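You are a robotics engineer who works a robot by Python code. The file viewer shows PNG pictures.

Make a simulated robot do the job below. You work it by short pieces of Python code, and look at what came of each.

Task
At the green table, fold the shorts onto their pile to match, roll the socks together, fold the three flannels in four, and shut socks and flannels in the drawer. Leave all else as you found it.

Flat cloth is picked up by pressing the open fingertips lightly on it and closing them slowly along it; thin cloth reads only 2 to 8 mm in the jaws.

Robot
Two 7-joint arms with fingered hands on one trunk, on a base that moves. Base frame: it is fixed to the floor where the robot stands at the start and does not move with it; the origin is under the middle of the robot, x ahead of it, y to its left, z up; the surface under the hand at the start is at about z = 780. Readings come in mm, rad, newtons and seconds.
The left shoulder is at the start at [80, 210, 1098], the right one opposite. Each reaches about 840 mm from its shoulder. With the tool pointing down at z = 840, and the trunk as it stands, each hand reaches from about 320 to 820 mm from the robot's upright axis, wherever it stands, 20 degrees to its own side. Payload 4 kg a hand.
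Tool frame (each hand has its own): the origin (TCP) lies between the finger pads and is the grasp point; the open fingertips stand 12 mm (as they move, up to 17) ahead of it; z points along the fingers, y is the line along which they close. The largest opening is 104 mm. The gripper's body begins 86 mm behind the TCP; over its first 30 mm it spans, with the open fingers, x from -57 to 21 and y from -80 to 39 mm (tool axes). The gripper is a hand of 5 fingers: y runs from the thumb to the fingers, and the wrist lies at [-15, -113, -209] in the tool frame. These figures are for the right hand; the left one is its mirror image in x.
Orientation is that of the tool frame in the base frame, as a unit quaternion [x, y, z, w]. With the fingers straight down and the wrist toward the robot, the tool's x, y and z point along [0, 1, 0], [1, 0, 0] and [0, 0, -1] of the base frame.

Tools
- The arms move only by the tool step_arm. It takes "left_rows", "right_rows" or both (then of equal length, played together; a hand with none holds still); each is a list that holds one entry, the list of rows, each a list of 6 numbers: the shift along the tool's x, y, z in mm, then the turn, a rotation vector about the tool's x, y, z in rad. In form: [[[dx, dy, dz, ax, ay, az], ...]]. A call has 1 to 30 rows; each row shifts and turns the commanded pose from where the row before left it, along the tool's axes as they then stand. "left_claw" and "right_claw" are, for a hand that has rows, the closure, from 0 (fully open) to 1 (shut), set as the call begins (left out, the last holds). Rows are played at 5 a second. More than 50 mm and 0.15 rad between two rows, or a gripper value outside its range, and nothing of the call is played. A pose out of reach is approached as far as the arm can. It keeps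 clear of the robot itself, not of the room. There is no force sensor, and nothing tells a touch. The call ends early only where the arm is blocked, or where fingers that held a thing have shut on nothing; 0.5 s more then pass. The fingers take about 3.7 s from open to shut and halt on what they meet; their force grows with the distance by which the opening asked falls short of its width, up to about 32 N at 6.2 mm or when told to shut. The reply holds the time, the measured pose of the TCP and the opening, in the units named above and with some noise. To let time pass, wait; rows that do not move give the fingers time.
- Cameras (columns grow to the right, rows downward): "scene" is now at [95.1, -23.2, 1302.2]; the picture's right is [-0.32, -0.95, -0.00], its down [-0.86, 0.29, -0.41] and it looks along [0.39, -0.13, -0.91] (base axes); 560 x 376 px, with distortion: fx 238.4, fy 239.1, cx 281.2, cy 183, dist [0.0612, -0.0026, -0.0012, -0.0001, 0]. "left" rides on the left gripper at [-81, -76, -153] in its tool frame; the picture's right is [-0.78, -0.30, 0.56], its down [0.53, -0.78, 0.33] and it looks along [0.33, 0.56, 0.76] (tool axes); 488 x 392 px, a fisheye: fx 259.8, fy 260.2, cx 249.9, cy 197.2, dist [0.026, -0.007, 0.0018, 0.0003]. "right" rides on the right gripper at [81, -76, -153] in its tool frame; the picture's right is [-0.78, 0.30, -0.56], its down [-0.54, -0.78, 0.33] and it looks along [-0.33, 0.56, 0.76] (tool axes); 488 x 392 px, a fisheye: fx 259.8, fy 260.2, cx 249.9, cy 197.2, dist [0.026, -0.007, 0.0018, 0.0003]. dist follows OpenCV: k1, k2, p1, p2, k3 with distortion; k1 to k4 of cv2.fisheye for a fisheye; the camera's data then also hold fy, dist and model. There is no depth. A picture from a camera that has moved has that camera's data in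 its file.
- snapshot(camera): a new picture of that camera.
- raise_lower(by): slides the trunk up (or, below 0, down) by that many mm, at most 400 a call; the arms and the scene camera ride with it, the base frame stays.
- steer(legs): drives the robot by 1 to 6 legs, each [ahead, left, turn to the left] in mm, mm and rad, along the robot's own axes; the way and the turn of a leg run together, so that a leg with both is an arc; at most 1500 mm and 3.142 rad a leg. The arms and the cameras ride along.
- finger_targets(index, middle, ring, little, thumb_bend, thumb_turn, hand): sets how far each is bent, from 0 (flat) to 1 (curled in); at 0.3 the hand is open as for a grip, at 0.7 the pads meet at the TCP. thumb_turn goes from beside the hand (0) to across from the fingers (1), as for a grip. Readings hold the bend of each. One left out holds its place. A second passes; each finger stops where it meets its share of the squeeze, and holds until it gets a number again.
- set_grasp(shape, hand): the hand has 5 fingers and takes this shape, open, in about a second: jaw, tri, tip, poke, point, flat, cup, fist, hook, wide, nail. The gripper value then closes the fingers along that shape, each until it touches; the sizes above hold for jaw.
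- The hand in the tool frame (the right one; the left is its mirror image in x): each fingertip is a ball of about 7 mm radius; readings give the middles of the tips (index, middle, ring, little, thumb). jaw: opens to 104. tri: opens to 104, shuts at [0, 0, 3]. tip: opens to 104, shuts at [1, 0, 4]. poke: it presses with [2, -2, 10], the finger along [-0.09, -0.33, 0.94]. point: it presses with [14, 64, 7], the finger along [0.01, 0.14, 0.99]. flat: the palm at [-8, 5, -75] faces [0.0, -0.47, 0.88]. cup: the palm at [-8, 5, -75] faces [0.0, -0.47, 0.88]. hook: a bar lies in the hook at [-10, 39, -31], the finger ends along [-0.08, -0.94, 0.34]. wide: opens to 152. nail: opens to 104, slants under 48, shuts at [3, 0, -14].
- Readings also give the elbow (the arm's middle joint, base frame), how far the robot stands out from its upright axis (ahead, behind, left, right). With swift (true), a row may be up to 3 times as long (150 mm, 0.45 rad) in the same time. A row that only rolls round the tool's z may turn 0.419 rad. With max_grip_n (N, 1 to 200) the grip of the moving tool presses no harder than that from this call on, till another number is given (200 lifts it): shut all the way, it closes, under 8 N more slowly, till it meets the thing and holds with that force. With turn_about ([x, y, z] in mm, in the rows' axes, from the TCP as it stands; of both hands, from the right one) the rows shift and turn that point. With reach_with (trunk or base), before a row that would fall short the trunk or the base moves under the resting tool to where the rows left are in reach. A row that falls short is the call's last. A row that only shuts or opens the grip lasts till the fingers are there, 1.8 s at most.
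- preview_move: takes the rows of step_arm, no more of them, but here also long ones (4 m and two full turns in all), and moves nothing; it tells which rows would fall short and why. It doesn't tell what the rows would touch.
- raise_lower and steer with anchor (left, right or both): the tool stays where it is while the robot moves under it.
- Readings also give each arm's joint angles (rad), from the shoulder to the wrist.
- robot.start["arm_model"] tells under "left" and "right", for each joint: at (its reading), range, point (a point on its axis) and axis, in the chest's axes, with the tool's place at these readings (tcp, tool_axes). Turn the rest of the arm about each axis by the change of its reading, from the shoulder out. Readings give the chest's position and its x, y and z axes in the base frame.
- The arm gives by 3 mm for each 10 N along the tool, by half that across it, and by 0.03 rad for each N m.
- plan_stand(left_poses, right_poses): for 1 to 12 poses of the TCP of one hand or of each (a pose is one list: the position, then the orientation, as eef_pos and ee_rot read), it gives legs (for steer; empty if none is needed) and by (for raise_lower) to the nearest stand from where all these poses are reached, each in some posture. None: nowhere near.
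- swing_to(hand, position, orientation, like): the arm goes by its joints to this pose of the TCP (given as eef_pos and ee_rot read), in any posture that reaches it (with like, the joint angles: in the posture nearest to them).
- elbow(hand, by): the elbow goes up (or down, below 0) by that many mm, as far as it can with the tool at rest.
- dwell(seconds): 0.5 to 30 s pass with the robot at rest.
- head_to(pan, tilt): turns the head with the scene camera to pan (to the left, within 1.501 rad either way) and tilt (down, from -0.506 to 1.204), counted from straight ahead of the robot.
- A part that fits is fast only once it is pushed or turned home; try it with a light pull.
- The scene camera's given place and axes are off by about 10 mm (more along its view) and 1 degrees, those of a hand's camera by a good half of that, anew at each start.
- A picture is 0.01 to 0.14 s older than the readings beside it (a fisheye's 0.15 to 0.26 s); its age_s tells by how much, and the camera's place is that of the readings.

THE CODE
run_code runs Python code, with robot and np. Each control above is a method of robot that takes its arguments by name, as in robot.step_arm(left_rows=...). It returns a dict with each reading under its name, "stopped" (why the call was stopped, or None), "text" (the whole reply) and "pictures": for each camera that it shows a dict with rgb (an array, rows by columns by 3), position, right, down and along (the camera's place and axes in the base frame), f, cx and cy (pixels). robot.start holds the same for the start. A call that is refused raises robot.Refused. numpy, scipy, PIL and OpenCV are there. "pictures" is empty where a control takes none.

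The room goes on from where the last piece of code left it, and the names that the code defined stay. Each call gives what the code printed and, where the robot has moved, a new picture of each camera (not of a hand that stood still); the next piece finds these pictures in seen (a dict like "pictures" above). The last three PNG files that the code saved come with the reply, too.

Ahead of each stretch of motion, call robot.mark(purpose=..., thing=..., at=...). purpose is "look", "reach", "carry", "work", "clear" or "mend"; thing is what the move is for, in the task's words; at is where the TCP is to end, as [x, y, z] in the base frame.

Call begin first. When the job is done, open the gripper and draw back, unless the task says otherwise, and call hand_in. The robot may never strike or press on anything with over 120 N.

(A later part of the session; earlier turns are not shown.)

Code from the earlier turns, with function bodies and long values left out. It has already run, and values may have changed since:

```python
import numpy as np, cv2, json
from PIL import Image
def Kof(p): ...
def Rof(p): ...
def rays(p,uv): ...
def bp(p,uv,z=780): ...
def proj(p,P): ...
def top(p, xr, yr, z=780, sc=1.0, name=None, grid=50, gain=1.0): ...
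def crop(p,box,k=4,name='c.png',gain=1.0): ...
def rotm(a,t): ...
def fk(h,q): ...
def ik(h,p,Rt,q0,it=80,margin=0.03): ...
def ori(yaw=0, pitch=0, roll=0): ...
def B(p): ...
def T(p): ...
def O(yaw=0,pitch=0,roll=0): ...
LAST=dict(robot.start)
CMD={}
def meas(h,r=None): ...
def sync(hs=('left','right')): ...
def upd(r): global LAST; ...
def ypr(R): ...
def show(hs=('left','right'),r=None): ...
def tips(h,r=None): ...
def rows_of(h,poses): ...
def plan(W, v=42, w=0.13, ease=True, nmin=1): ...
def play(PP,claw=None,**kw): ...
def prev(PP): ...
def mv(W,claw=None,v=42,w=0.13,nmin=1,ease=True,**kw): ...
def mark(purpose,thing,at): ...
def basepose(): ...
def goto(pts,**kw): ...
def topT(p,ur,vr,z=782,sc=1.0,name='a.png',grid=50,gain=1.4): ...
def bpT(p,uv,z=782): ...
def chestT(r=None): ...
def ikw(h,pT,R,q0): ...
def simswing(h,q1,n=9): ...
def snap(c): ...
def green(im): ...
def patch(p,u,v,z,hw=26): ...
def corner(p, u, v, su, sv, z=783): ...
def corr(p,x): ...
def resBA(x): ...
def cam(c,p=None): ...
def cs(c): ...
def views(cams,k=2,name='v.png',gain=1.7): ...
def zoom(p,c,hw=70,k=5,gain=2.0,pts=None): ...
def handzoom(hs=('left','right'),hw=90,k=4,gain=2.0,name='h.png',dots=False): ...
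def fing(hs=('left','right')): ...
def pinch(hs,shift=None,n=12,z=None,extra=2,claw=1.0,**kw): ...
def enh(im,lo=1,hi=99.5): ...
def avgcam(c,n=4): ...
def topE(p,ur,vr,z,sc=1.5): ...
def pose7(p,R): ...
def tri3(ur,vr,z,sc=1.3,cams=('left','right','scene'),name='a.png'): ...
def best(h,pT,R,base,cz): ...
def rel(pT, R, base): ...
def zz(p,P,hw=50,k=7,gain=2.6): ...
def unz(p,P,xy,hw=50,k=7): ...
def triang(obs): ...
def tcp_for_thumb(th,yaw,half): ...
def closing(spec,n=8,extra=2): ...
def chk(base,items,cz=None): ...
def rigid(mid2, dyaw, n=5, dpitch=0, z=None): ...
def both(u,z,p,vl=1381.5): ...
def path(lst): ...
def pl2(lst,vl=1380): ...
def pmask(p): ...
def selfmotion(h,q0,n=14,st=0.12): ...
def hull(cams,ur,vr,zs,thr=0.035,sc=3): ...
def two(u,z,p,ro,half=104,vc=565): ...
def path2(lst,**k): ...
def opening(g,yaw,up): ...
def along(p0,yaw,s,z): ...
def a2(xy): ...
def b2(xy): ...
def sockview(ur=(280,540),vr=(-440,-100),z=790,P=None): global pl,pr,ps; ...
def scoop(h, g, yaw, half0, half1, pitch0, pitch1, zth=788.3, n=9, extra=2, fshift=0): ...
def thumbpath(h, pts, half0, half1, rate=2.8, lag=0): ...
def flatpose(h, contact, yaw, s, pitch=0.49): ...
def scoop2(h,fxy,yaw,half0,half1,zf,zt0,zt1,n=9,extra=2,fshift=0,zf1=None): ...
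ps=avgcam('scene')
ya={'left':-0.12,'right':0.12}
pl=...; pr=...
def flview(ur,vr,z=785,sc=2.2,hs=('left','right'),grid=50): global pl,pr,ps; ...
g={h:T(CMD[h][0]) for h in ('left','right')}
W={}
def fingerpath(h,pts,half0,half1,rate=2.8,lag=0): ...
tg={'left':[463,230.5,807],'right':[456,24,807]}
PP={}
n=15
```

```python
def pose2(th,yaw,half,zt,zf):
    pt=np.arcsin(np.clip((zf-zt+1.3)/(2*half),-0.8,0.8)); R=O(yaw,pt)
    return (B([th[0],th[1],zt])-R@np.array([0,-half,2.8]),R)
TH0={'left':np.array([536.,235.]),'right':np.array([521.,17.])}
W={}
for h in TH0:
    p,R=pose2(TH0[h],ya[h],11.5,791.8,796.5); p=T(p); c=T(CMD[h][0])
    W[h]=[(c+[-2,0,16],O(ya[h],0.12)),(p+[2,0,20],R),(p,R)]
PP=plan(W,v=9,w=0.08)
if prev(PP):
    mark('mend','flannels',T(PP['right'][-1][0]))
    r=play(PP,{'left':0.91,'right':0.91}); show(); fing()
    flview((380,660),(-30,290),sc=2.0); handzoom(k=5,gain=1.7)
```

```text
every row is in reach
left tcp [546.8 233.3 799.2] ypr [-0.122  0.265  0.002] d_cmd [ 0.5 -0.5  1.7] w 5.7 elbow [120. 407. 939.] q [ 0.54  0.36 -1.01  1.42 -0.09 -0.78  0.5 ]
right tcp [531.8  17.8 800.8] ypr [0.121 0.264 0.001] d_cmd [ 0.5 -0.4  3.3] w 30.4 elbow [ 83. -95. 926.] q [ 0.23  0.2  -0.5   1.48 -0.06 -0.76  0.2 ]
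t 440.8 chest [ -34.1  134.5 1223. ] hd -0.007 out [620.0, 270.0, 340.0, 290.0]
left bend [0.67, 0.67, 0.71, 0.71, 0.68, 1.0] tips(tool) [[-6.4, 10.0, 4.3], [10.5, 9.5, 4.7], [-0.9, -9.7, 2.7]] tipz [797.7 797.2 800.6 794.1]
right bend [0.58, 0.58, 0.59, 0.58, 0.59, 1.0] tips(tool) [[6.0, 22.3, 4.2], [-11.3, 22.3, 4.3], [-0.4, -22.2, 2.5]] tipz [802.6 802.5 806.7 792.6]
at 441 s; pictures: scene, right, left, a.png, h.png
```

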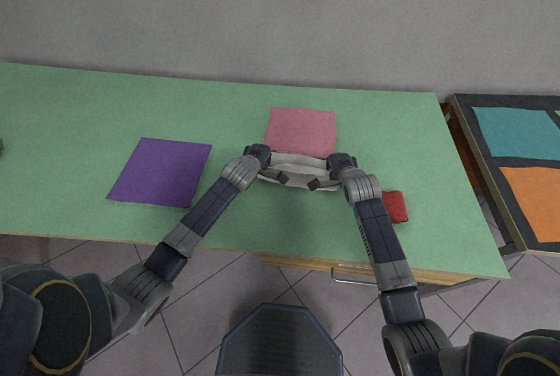

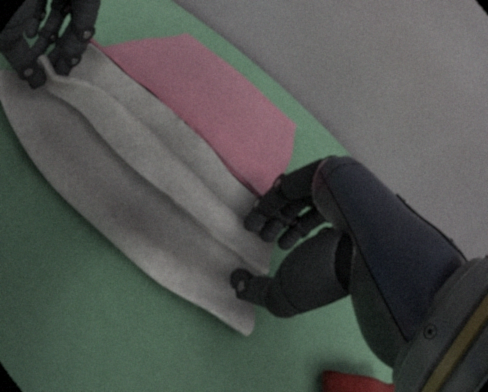

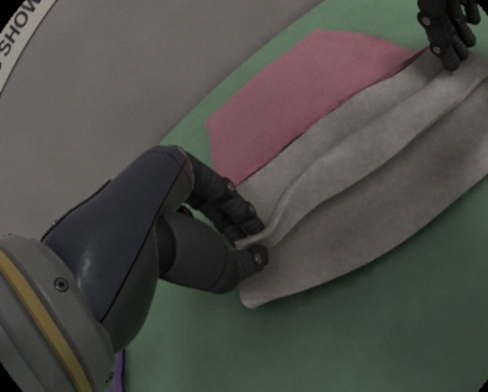

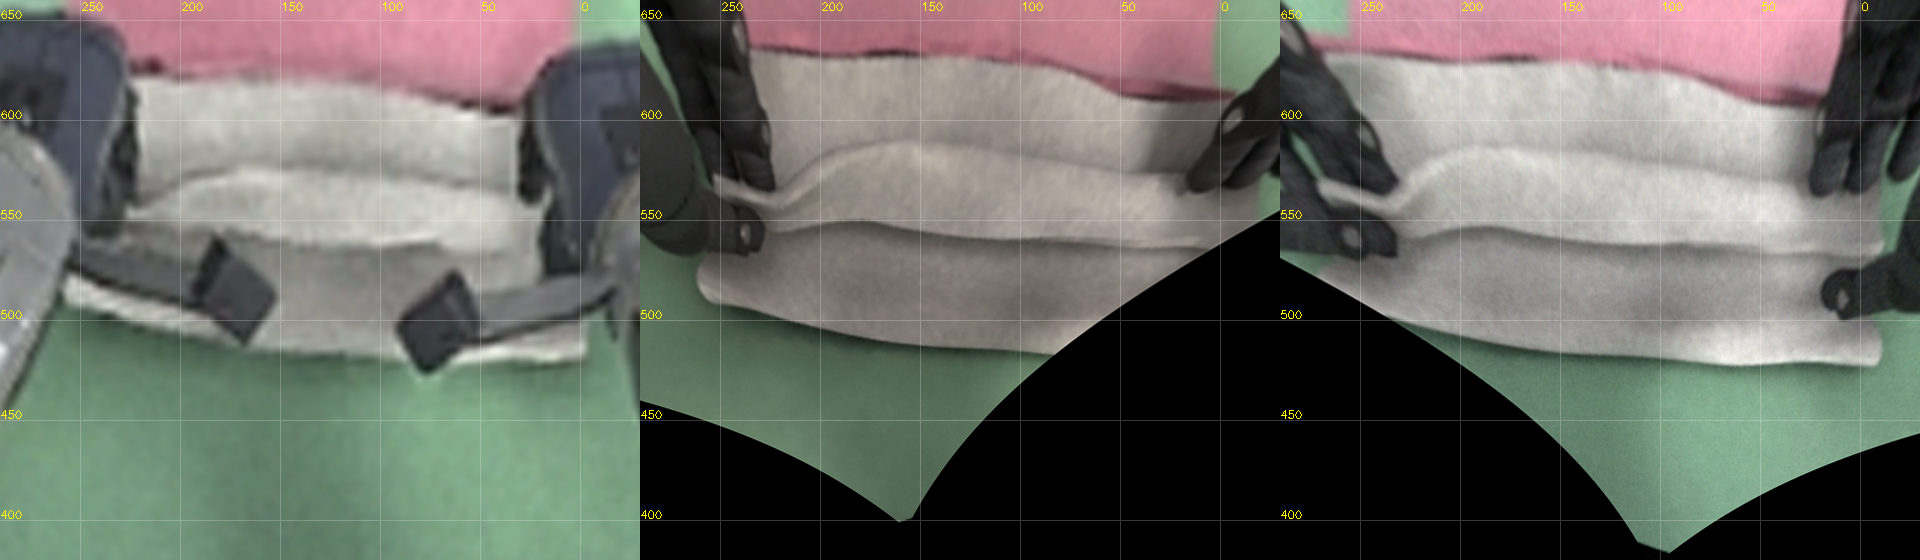

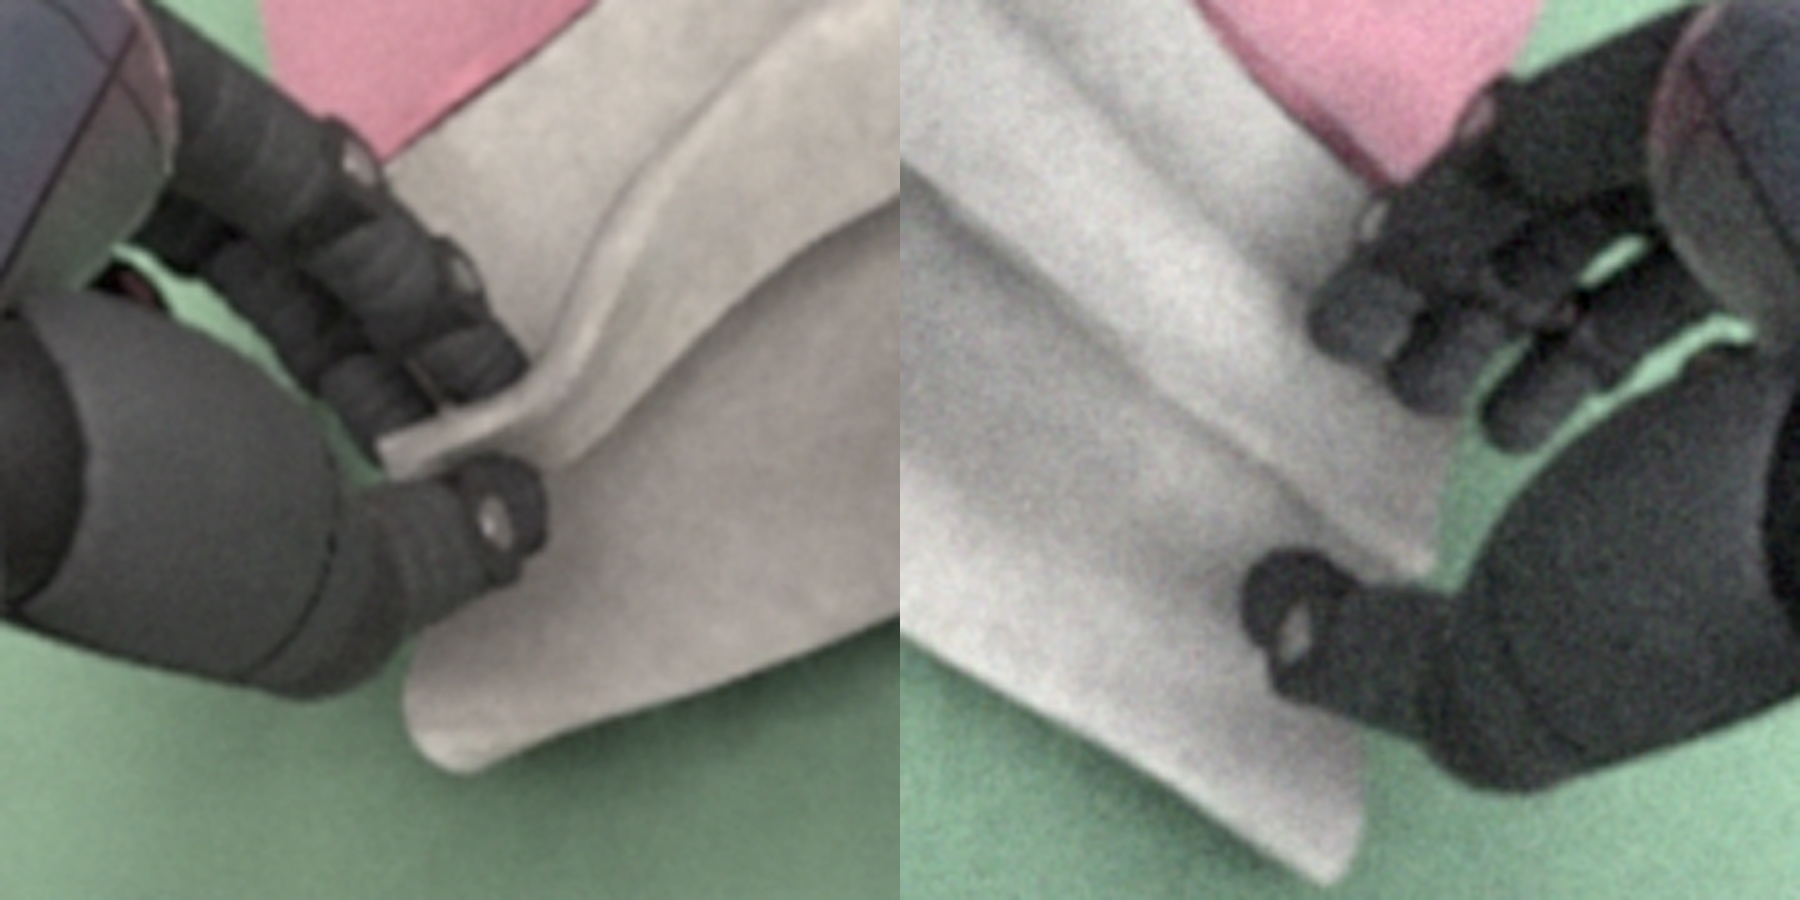

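```python
print(LAST['text']); print([k for k in LAST])
```

```text
time: 440.8
left_eef_pos: [564.5, 186.4, 799.2]
left_ee_rot: [0.769, 0.625, 0.084, 0.102]
left_gripper_width: 5.7
left_shape: jaw
left_bend: [0.67, 0.67, 0.71, 0.71, 0.68, 1.0]
left_fingertips: [[-6.4, 10.0, 4.3], [10.5, 9.5, 4.7], [27.8, 3.9, -0.3], [42.9, 6.0, -11.4], [-0.9, -9.7, 2.7]]
left_joint angles: [0.538, 0.36, -1.009, 1.422, -0.089, -0.775, 0.501]
left_elbow: [154.0, 395.0, 939.0]
right_eef_pos: [531.4, -27.0, 800.8]
right_ee_rot: [0.688, 0.714, 0.095, 0.091]
right_gripper_width: 30.4
right_shape: jaw
right_bend: [0.58, 0.58, 0.59, 0.58, 0.59, 1.0]
right_fingertips: [[6.0, 22.3, 4.2], [-11.3, 22.3, 4.3], [-27.3, 22.0, -0.2], [-43.0, 25.3, -12.6], [-0.4, -22.2, 2.5]]
right_joint angles: [0.232, 0.204, -0.499, 1.485, -0.059, -0.764, 0.201]
right_elbow: [75.0, -102.0, 926.0]
left joints allow a turn about the tool's z of: [3.142, -2.793]
right joints allow a turn about the tool's z of: [2.793, -3.316]
trunk travel left (down, up): [-597.0, 243.0]
robot x, y, heading: [-24.8, 138.5, -0.095]
stands out: [620.0, 270.0, 340.0, 290.0]
chest position: [-22.7, 136.9, 1223.0]
chest axes: [[0.9959, -0.0908, -0.0008], [0.0908, 0.9959, -0.0001], [0.0008, 0.0, 1.0]]
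head pan, tilt: [0.101, 0.998]
['stopped', 'text', 'time', 'left_eef_pos', 'left_ee_rot', 'left_gripper_width', 'left_shape', 'left_bend', 'left_fingertips', 'left_joint angles', 'left_elbow', 'right_eef_pos', 'right_ee_rot', 'right_gripper_width', 'right_shape', 'right_bend', 'right_fingertips', 'right_joint angles', 'right_elbow', "left joints allow a turn about the tool's z of", "right joints allow a turn about the tool's z of", 'trunk travel left (down, up)', 'robot x, y, heading', 'stands out', 'chest position', 'chest axes', 'head pan, tilt', 'pictures']
at 441 s; pictures: none, as the robot has not moved
```

```python
thL=tips('left')[4][:2]; thR=tips('right')[4][:2]; print(thL,thR)
PPa={'left':[pose2(thL,ya['left'],min(37,10+2.8*(i+1)),792.3,np.interp(i,[0,7,10,12],[797.5,799,806,817])) for i in range(13)]}
mark('mend','flannels',T(PPa['left'][-1][0]))
r=play(PPa,{'left':0.42}); fing(['left'])
flview((380,660),(-30,290),sc=2.0); handzoom(k=5,gain=1.7)
```

```text
[538.10256668 233.43183396] [511.20713568  14.93076969]
left bend [0.47, 0.47, 0.47, 0.47, 0.48, 1.0] tips(tool) [[-6.3, 36.2, 4.4], [10.9, 37.6, 4.1], [-0.3, -35.0, 3.4]] tipz [817.4 818.2 822.  793.7]
at 444 s; pictures: scene, left, a.png, h.png
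```

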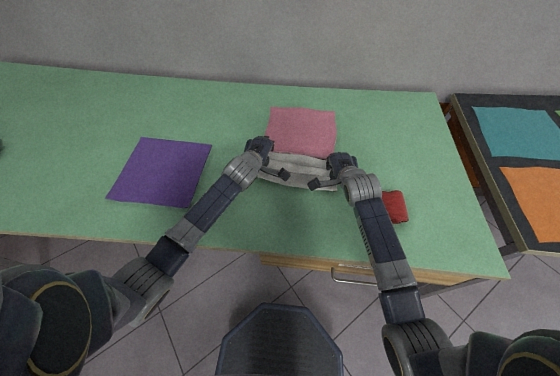

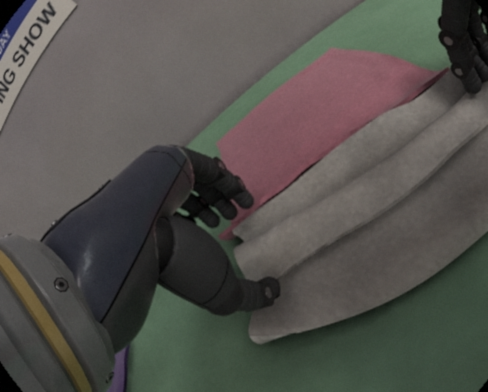

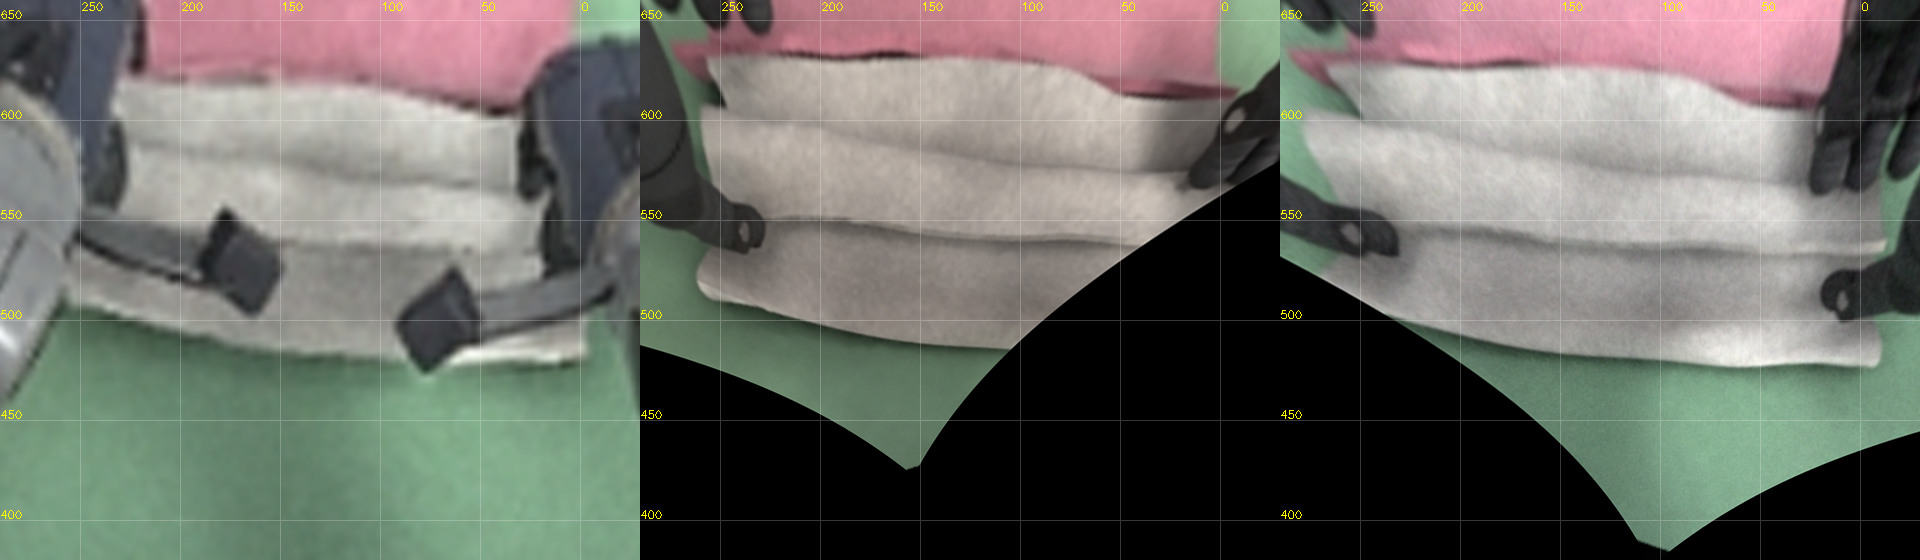

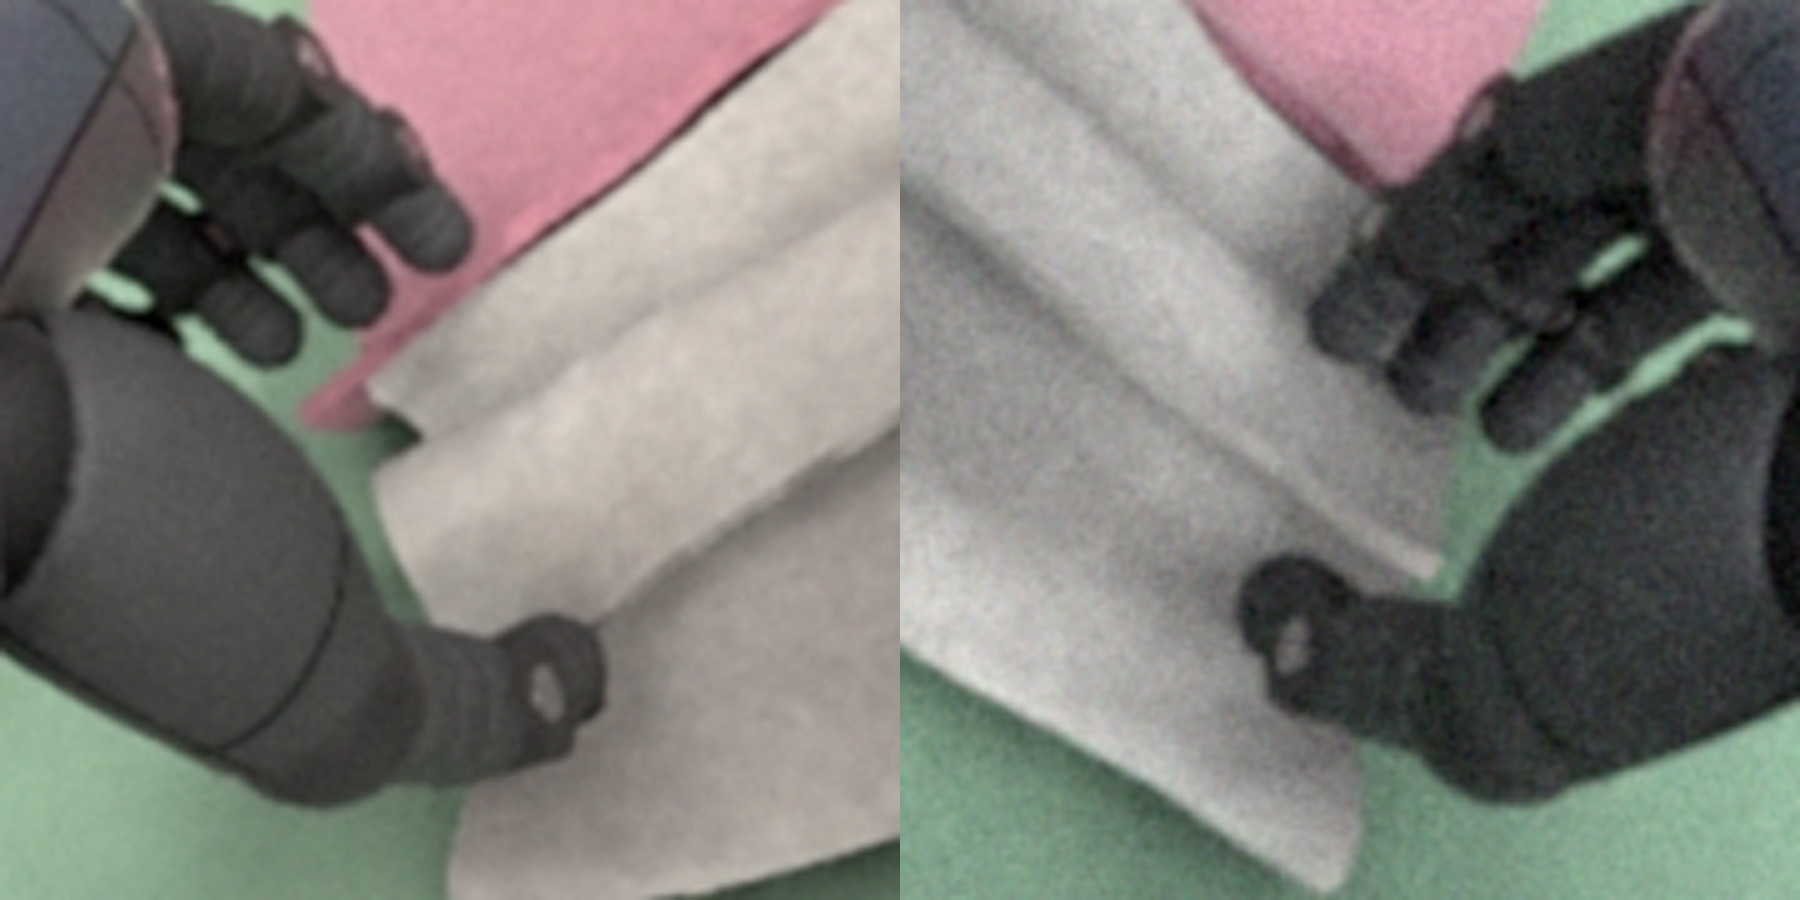

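```python
n=10
PP={'left':[pose2(thL-[1.5,0],ya['left'],max(17,36-2.8*(i+1)),792.3,np.interp(i,[0,4,6,9],[817,815,808,797.5])) for i in range(n)],
    'right':[pose2(thR,ya['right'],22.3,791.5,np.interp(i,[0,9],[801,796.5])) for i in range(n)]}
mark('mend','flannels',T(PP['right'][-1][0]))
r=play(PP,{'left':0.8}); show(); fing()
handzoom(k=5,gain=1.7)
```

```text
left tcp [553.6 231.1 798.6] ypr [-0.119  0.188 -0.001] d_cmd [ 1.  -0.4  0.3] w 7.5 elbow [148. 416. 949.] q [ 0.49  0.46 -1.02  1.38  0.   -0.87  0.52]
right tcp [533.8  17.5 799.2] ypr [0.118 0.143 0.005] d_cmd [ 1.1 -0.   1.8] w 30.7 elbow [ 111. -101.  930.] q [ 0.21  0.3  -0.5   1.45 -0.   -0.93  0.21]
t 446.3 chest [ -32.7  134.7 1222.4] hd -0.006 out [640.0, 270.0, 350.0, 290.0]
left bend [0.67, 0.67, 0.7, 0.7, 0.67, 1.0] tips(tool) [[-5.7, 11.3, 3.9], [11.2, 11.9, 4.3], [0.4, -9.4, 2.1]] tipz [796.9 796.6 800.  794.8]
right bend [0.58, 0.58, 0.59, 0.58, 0.58, 1.0] tips(tool) [[6.0, 22.3, 4.2], [-11.3, 22.3, 4.3], [-0.2, -22.6, 2.8]] tipz [798.3 798.1 802.4 793.2]
at 446 s; pictures: scene, right, left, h.png
```

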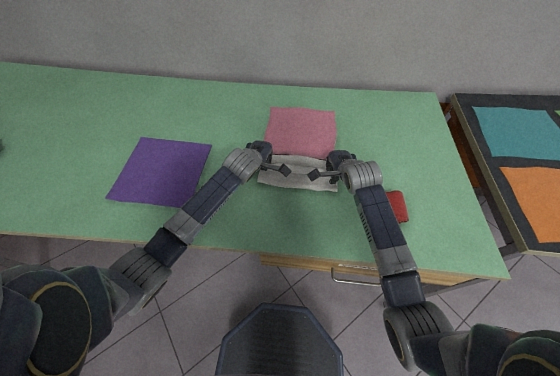

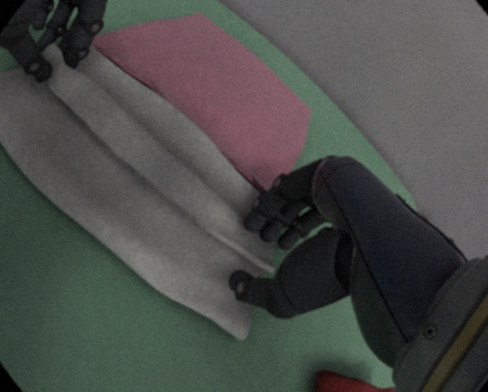

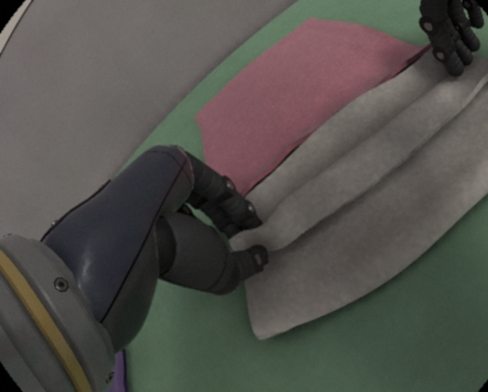

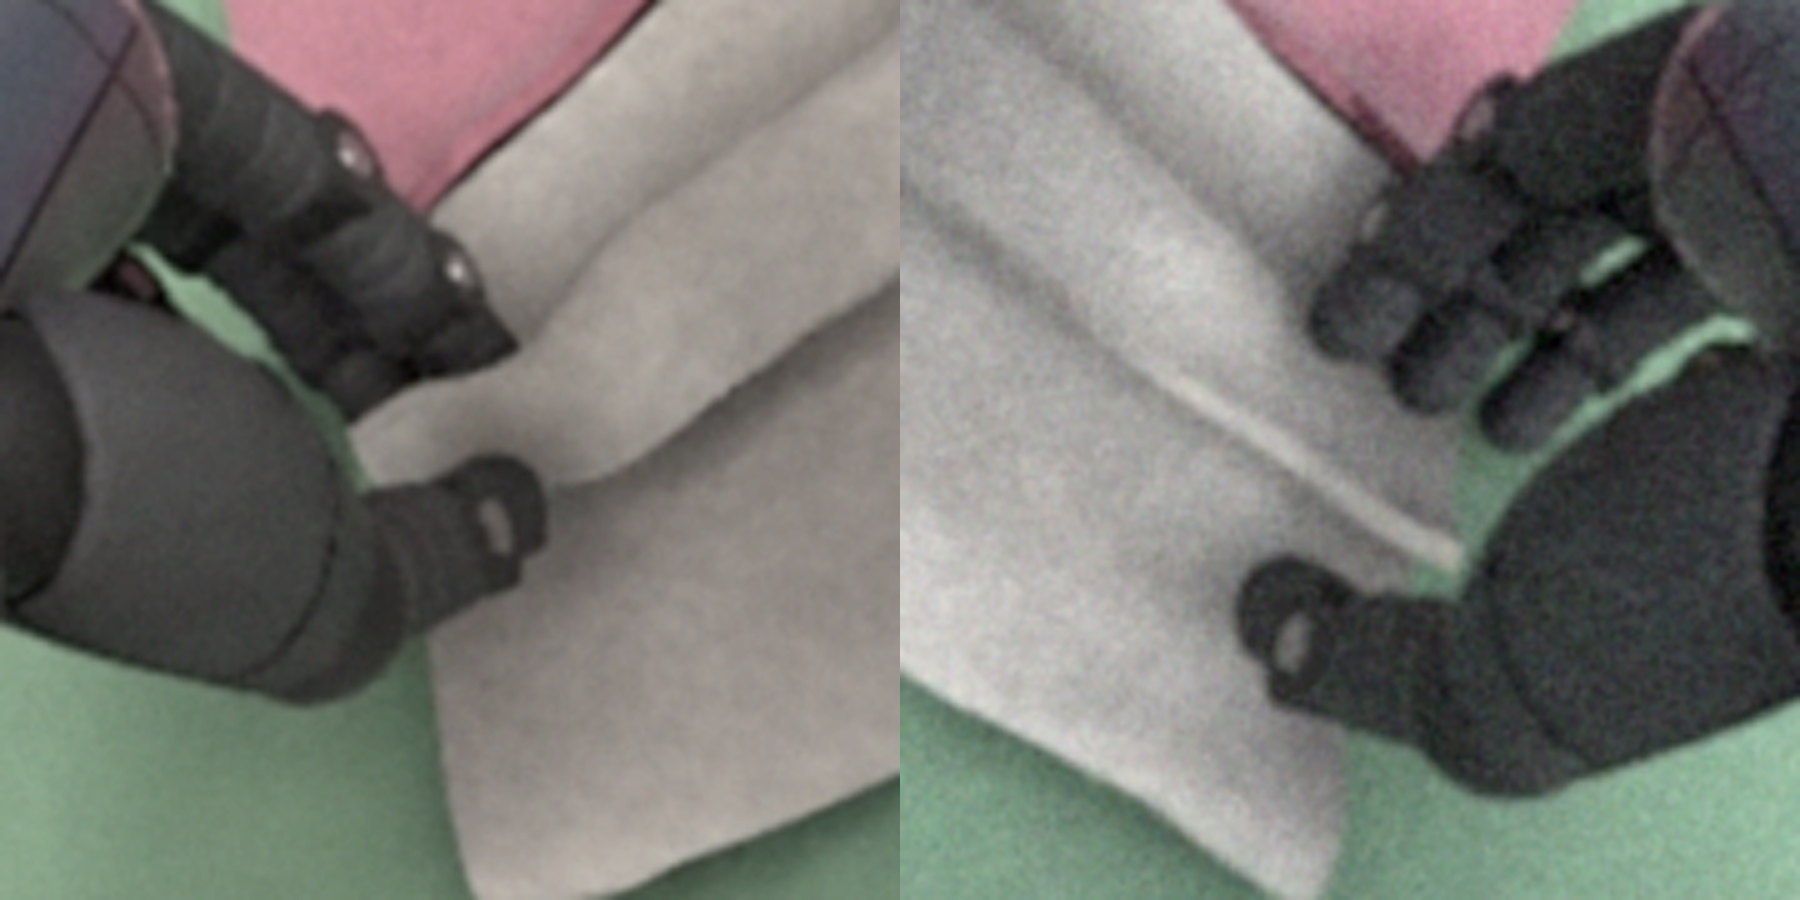

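```python
n=15; d=np.array([np.cos(0.12),np.sin(0.12)])
cL=CMD['left']; PP={'left':[],'right':[]}
for i in range(n):
    s=min(1,(i+1)/13.)
    PP['left'].append((cL[0]+B([-56*s,0,0]),cL[1]))
    PP['right'].append(pose2(thR+[-56*s,0],ya['right'],min(59,22.3+2.8*(i+1)),791.5,np.interp(i,[0,9,14],[795.5,795,793.5])))
mark('mend','flannels',T(PP['right'][-1][0]))
r=play(PP,{'right':0.0}); show(); fing()
flview((380,660),(-30,290),sc=2.0); handzoom(k=5,gain=1.7)
```

```text
left tcp [497.3 231.4 798.3] ypr [-0.119  0.188 -0.001] d_cmd [ 0.6 -0.1  0. ] w 7.3 elbow [ 81. 391. 928.] q [ 0.64  0.22 -1.06  1.58 -0.1  -0.9   0.4 ]
right tcp [513.5  21.6 795.4] ypr [ 0.121  0.028 -0.001] d_cmd [-0.2 -0.4 -0.5] w 103.2 elbow [ 118. -100.  932.] q [ 0.19  0.32 -0.5   1.46  0.02 -1.08  0.22]
t 449.9 chest [ -33.   134.5 1222.4] hd -0.006 out [630.0, 270.0, 320.0, 290.0]
left bend [0.67, 0.68, 0.71, 0.71, 0.67, 1.0] tips(tool) [[-5.4, 10.2, 3.8], [10.6, 9.7, 2.9], [-0.2, -9.7, 2.7]] tipz [796.5 797.3 799.  793.8]
right bend [0.31, 0.3, 0.3, 0.3, 0.29, 0.97] tips(tool) [[5.6, 58.0, 3.0], [-10.4, 58.4, 4.2], [0.8, -59.5, 0.5]] tipz [794.  792.9 798.2 793.2]
at 450 s; pictures: scene, right, left, a.png, h.png
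```

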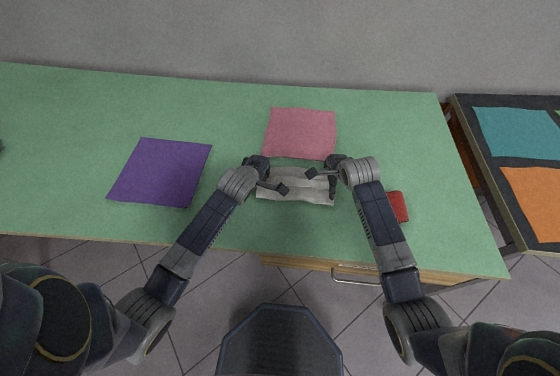

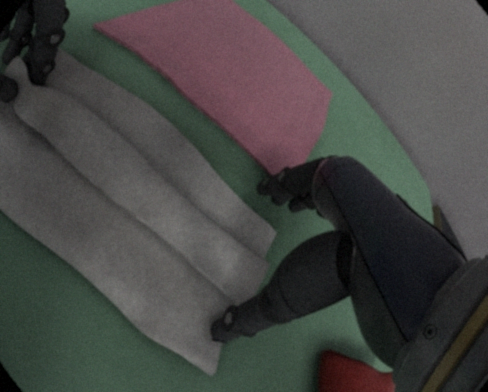

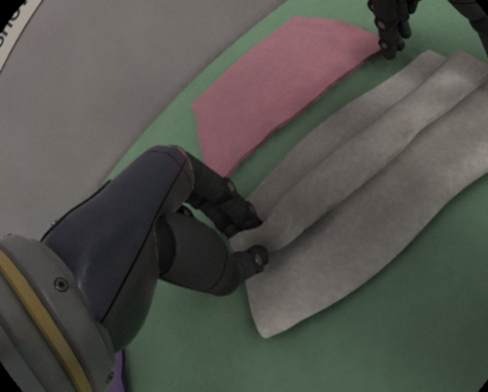

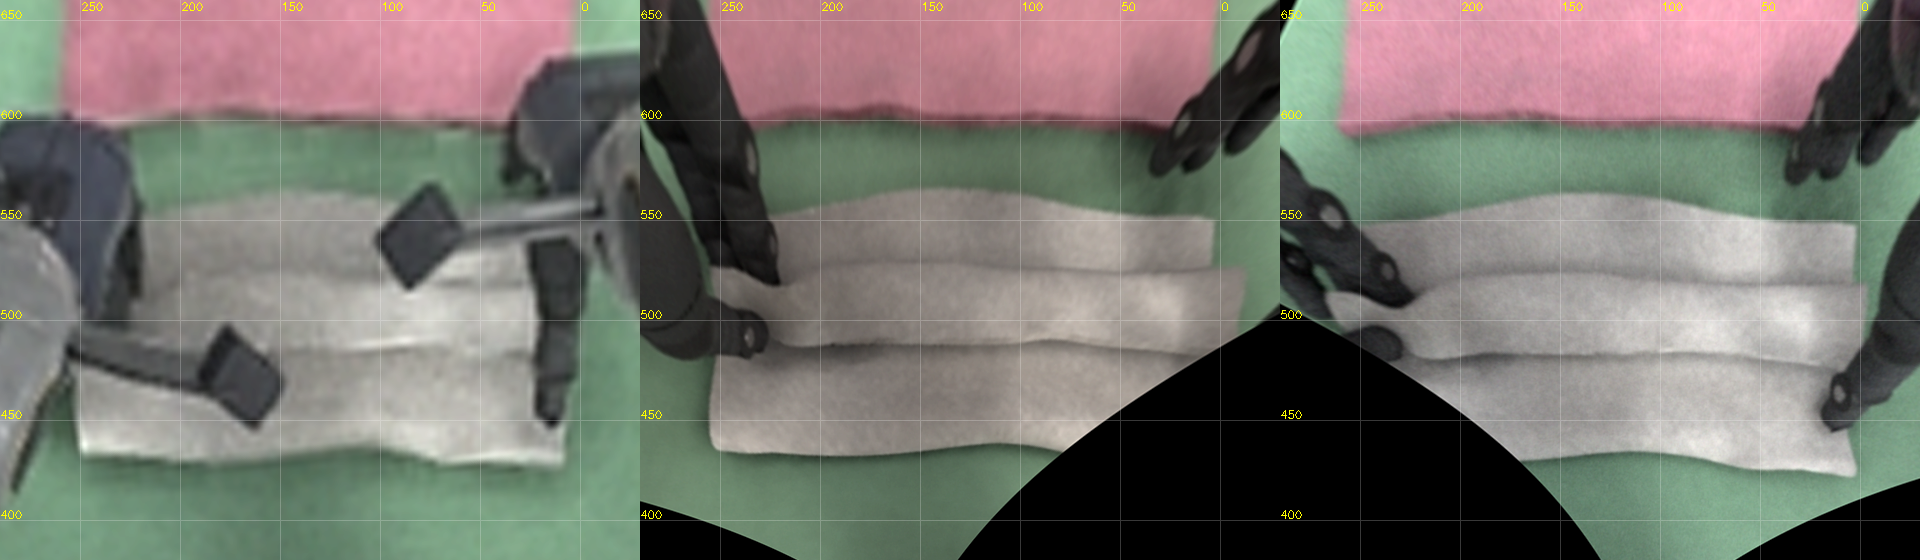

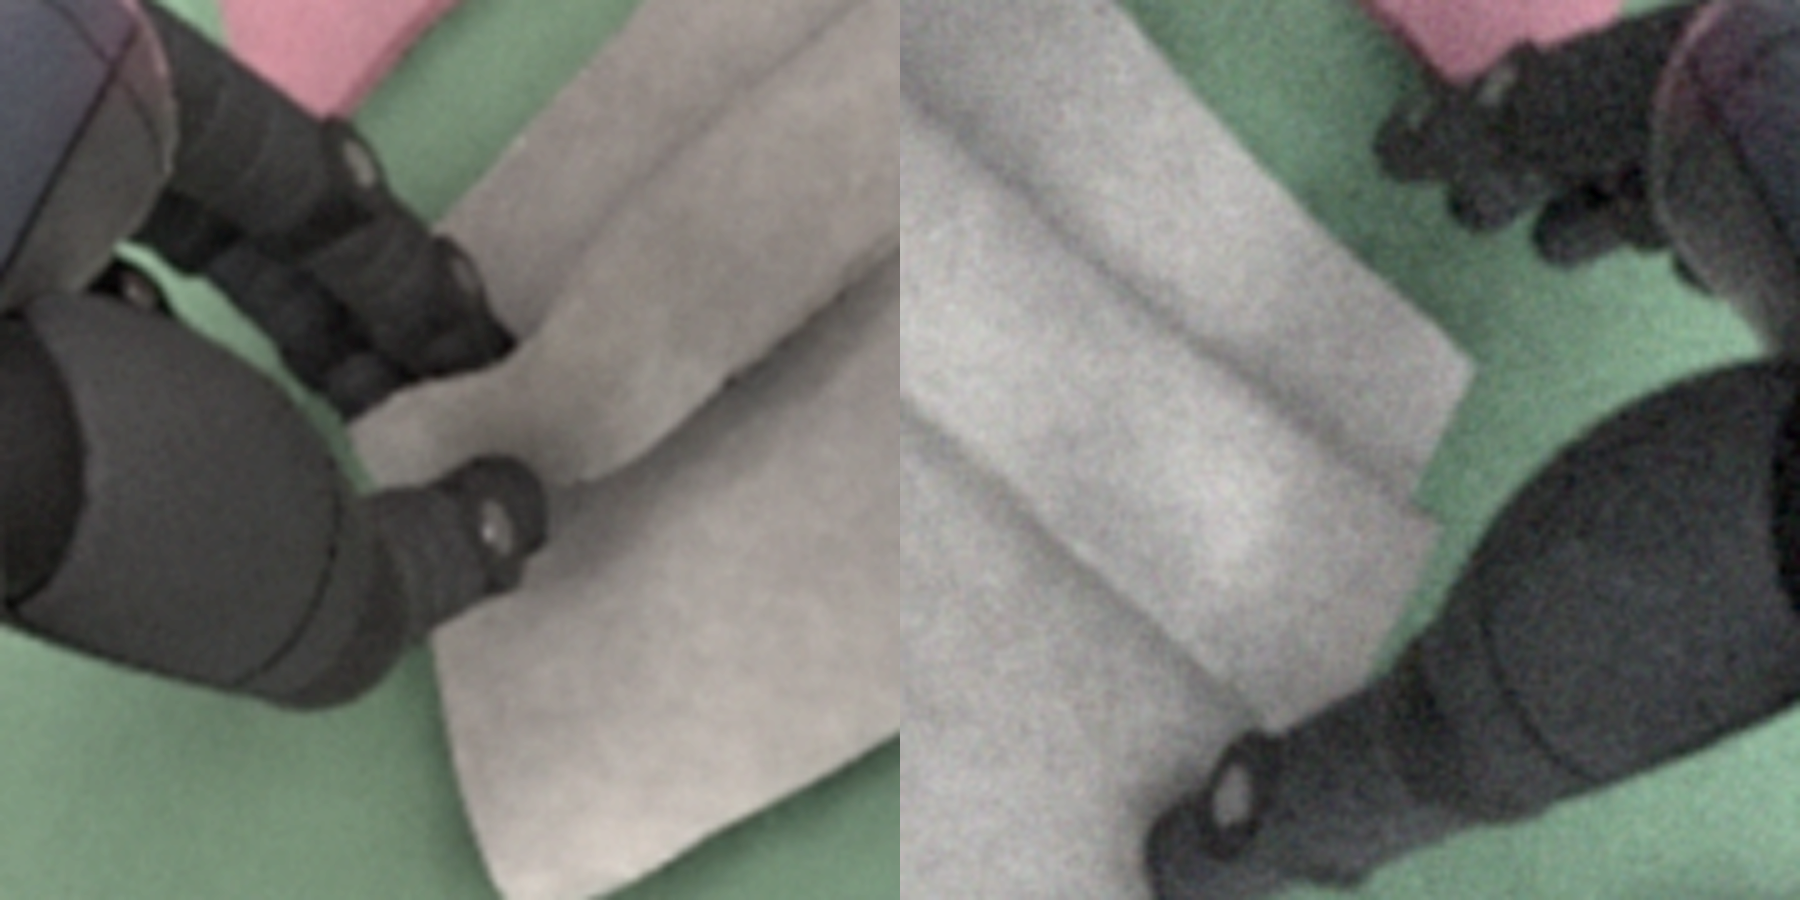

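```python
thL=tips('left')[4][:2]; n=9; PP={'left':[],'right':[]}
cR=CMD['right']
for i in range(n):
    hf=min(23,10+2.8*(i+1)); lift=np.interp(i,[0,3,5,8],[0,1,8,30])
    PP['left'].append(pose2(thL+[np.interp(i,[0,3,6,8],[0,2,12,10]),0],ya['left'],hf,793.5+lift,797+lift))
    PP['right'].append((cR[0]+B([-20*(i+1)/n*(i>2),0,np.interp(i,[0,4,8],[3,20,28])]),cR[1]))
mark('mend','flannels',[480,20,797])
r=play(PP,{'left':0.69})
r=mv({'left':[([492,232,822],O(ya['left'],0.05))],'right':[([478,22,820],O(ya['right'],0.05))]},{'right':0.69},v=3,nmin=12)
show(); fing()
flview((380,620),(-30,290),z=792,sc=2.0); handzoom(k=5,gain=1.7)
```

```text
left tcp [493.3 232.4 820.7] ypr [-0.123  0.051 -0.   ] d_cmd [ 1.3  0.4 -1.3] w 31.7 elbow [123. 413. 940.] q [ 0.57  0.38 -1.04  1.61  0.05 -1.15  0.43]
right tcp [478.4  22.  819.1] ypr [0.121 0.047 0.001] d_cmd [ 0.4 -0.  -0.9] w 30.4 elbow [ 85. -95. 925.] q [ 0.21  0.21 -0.5   1.66 -0.03 -1.16  0.19]
t 455.3 chest [ -32.5  134.4 1222.5] hd -0.007 out [590.0, 270.0, 350.0, 290.0]
left bend [0.57, 0.58, 0.58, 0.58, 0.58, 1.0] tips(tool) [[-5.9, 24.5, 4.3], [11.0, 22.8, 4.0], [-0.9, -24.3, 2.4]] tipz [817.7 817.9 822.3 817.1]
right bend [0.58, 0.57, 0.57, 0.58, 0.59, 1.0] tips(tool) [[6.1, 23.6, 4.6], [-11.0, 22.8, 3.3], [-0.1, -23.8, 2.7]] tipz [815.6 816.9 819.1 815.3]
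at 455 s; pictures: scene, right, left, a.png, h.png
```

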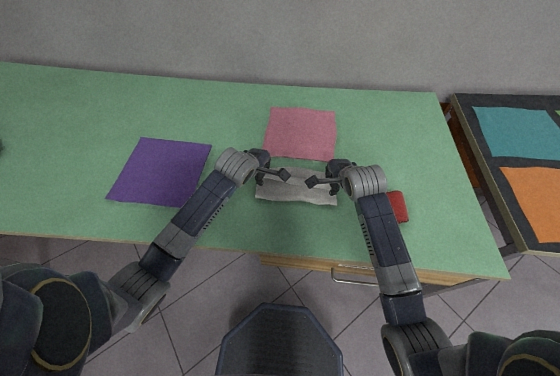

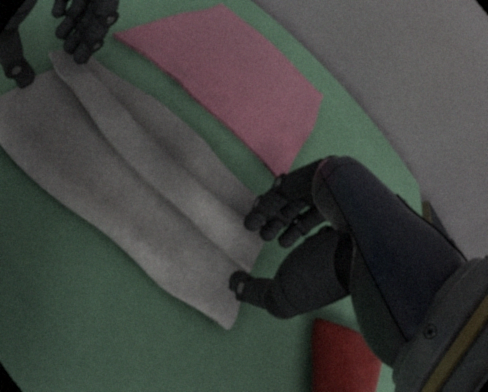

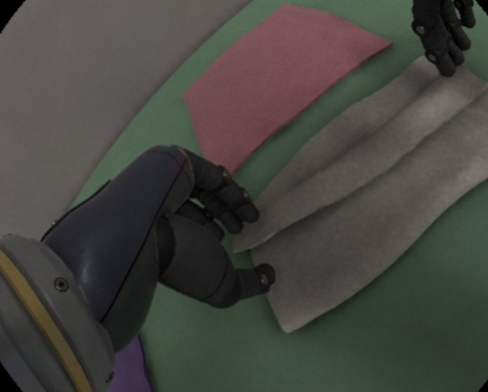

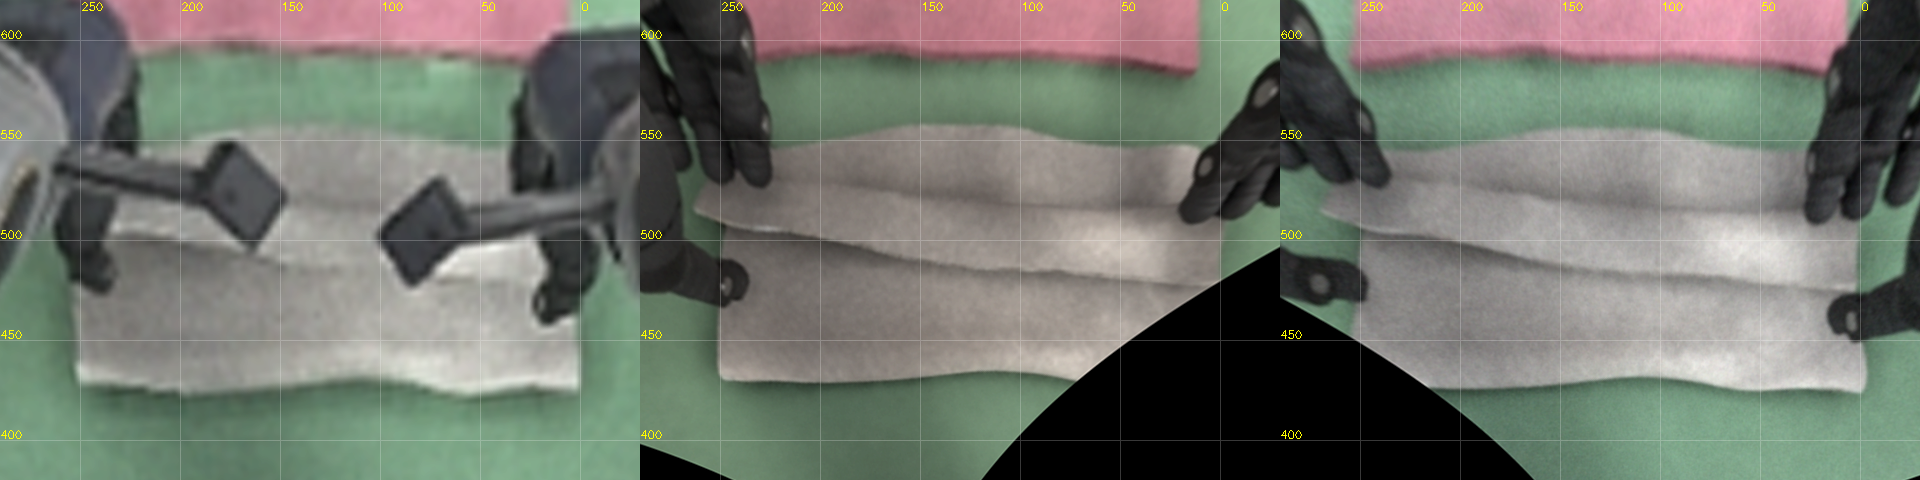

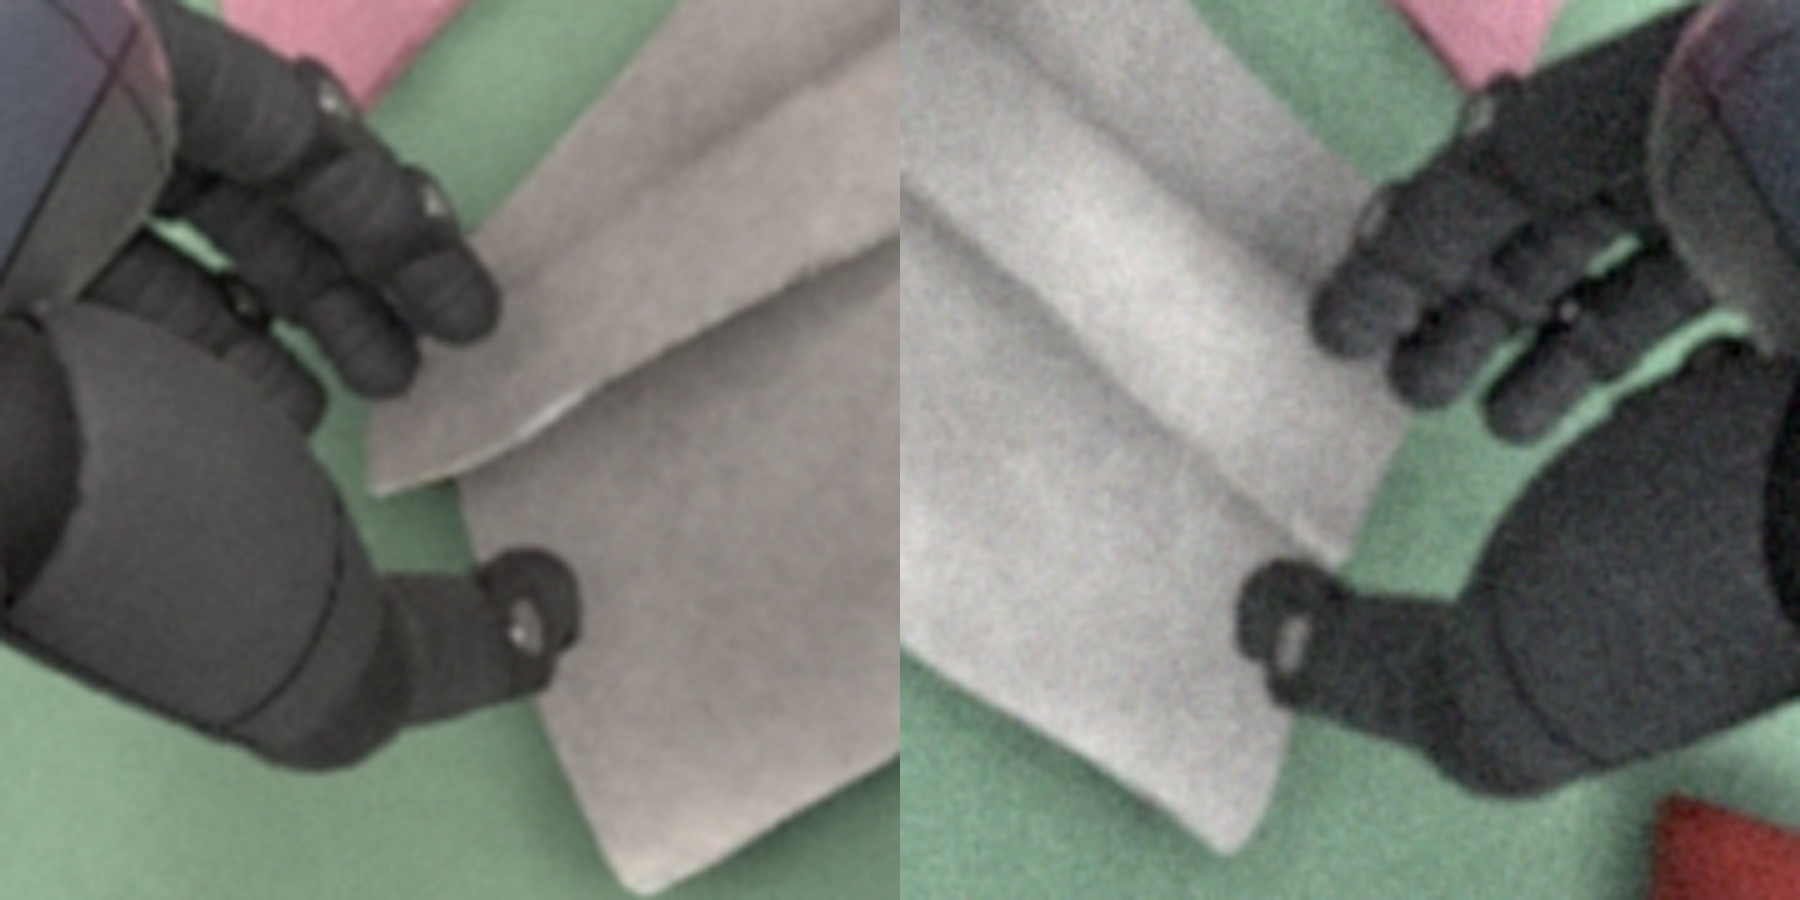

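```python
def pose3(f,yaw,half,zt,zf):
    pt=np.arcsin(np.clip((zf-zt+1.3)/(2*half),-0.8,0.8)); R=O(yaw,pt)
    return (B([f[0],f[1],zf])-R@np.array([0,half,4.1]),R)
F={'left':np.array([523.,227.]),'right':np.array([497.,25.])}
W={}
for h in F:
    p,R=pose3(F[h],ya[h],23.5,795,795.5); W[h]=[(T(p)+[0,0,12],R),(T(p),R)]
mark('mend','flannels',W['right'][-1][0])
r=mv(W,v=8); show(); fing()
handzoom(k=5,gain=1.7)
```

```text
left tcp [501.1 230.2 799.3] ypr [-0.121  0.042  0.002] d_cmd [1.6 0.4 0.6] w 31.7 elbow [129. 412. 942.] q [ 0.54  0.39 -1.03  1.52  0.05 -1.09  0.45]
right tcp [473.5  21.8 799.3] ypr [ 0.121  0.04  -0.001] d_cmd [ 0.  -0.3  0.6] w 30.7 elbow [ 76. -93. 924.] q [ 0.21  0.18 -0.5   1.62 -0.04 -1.1   0.19]
t 456.7 chest [ -33.3  134.6 1222.6] hd -0.007 out [600.0, 270.0, 350.0, 290.0]
left bend [0.57, 0.58, 0.58, 0.58, 0.58, 1.0] tips(tool) [[-6.7, 23.1, 3.9], [11.0, 22.8, 4.0], [-0.9, -24.3, 2.4]] tipz [796.4 796.3 800.8 795.9]
right bend [0.58, 0.58, 0.57, 0.58, 0.59, 1.0] tips(tool) [[6.1, 23.6, 4.6], [-11.0, 22.8, 3.3], [-0.1, -23.8, 2.7]] tipz [795.6 796.9 799.2 795.7]
at 457 s; pictures: scene, right, left, h.png
```

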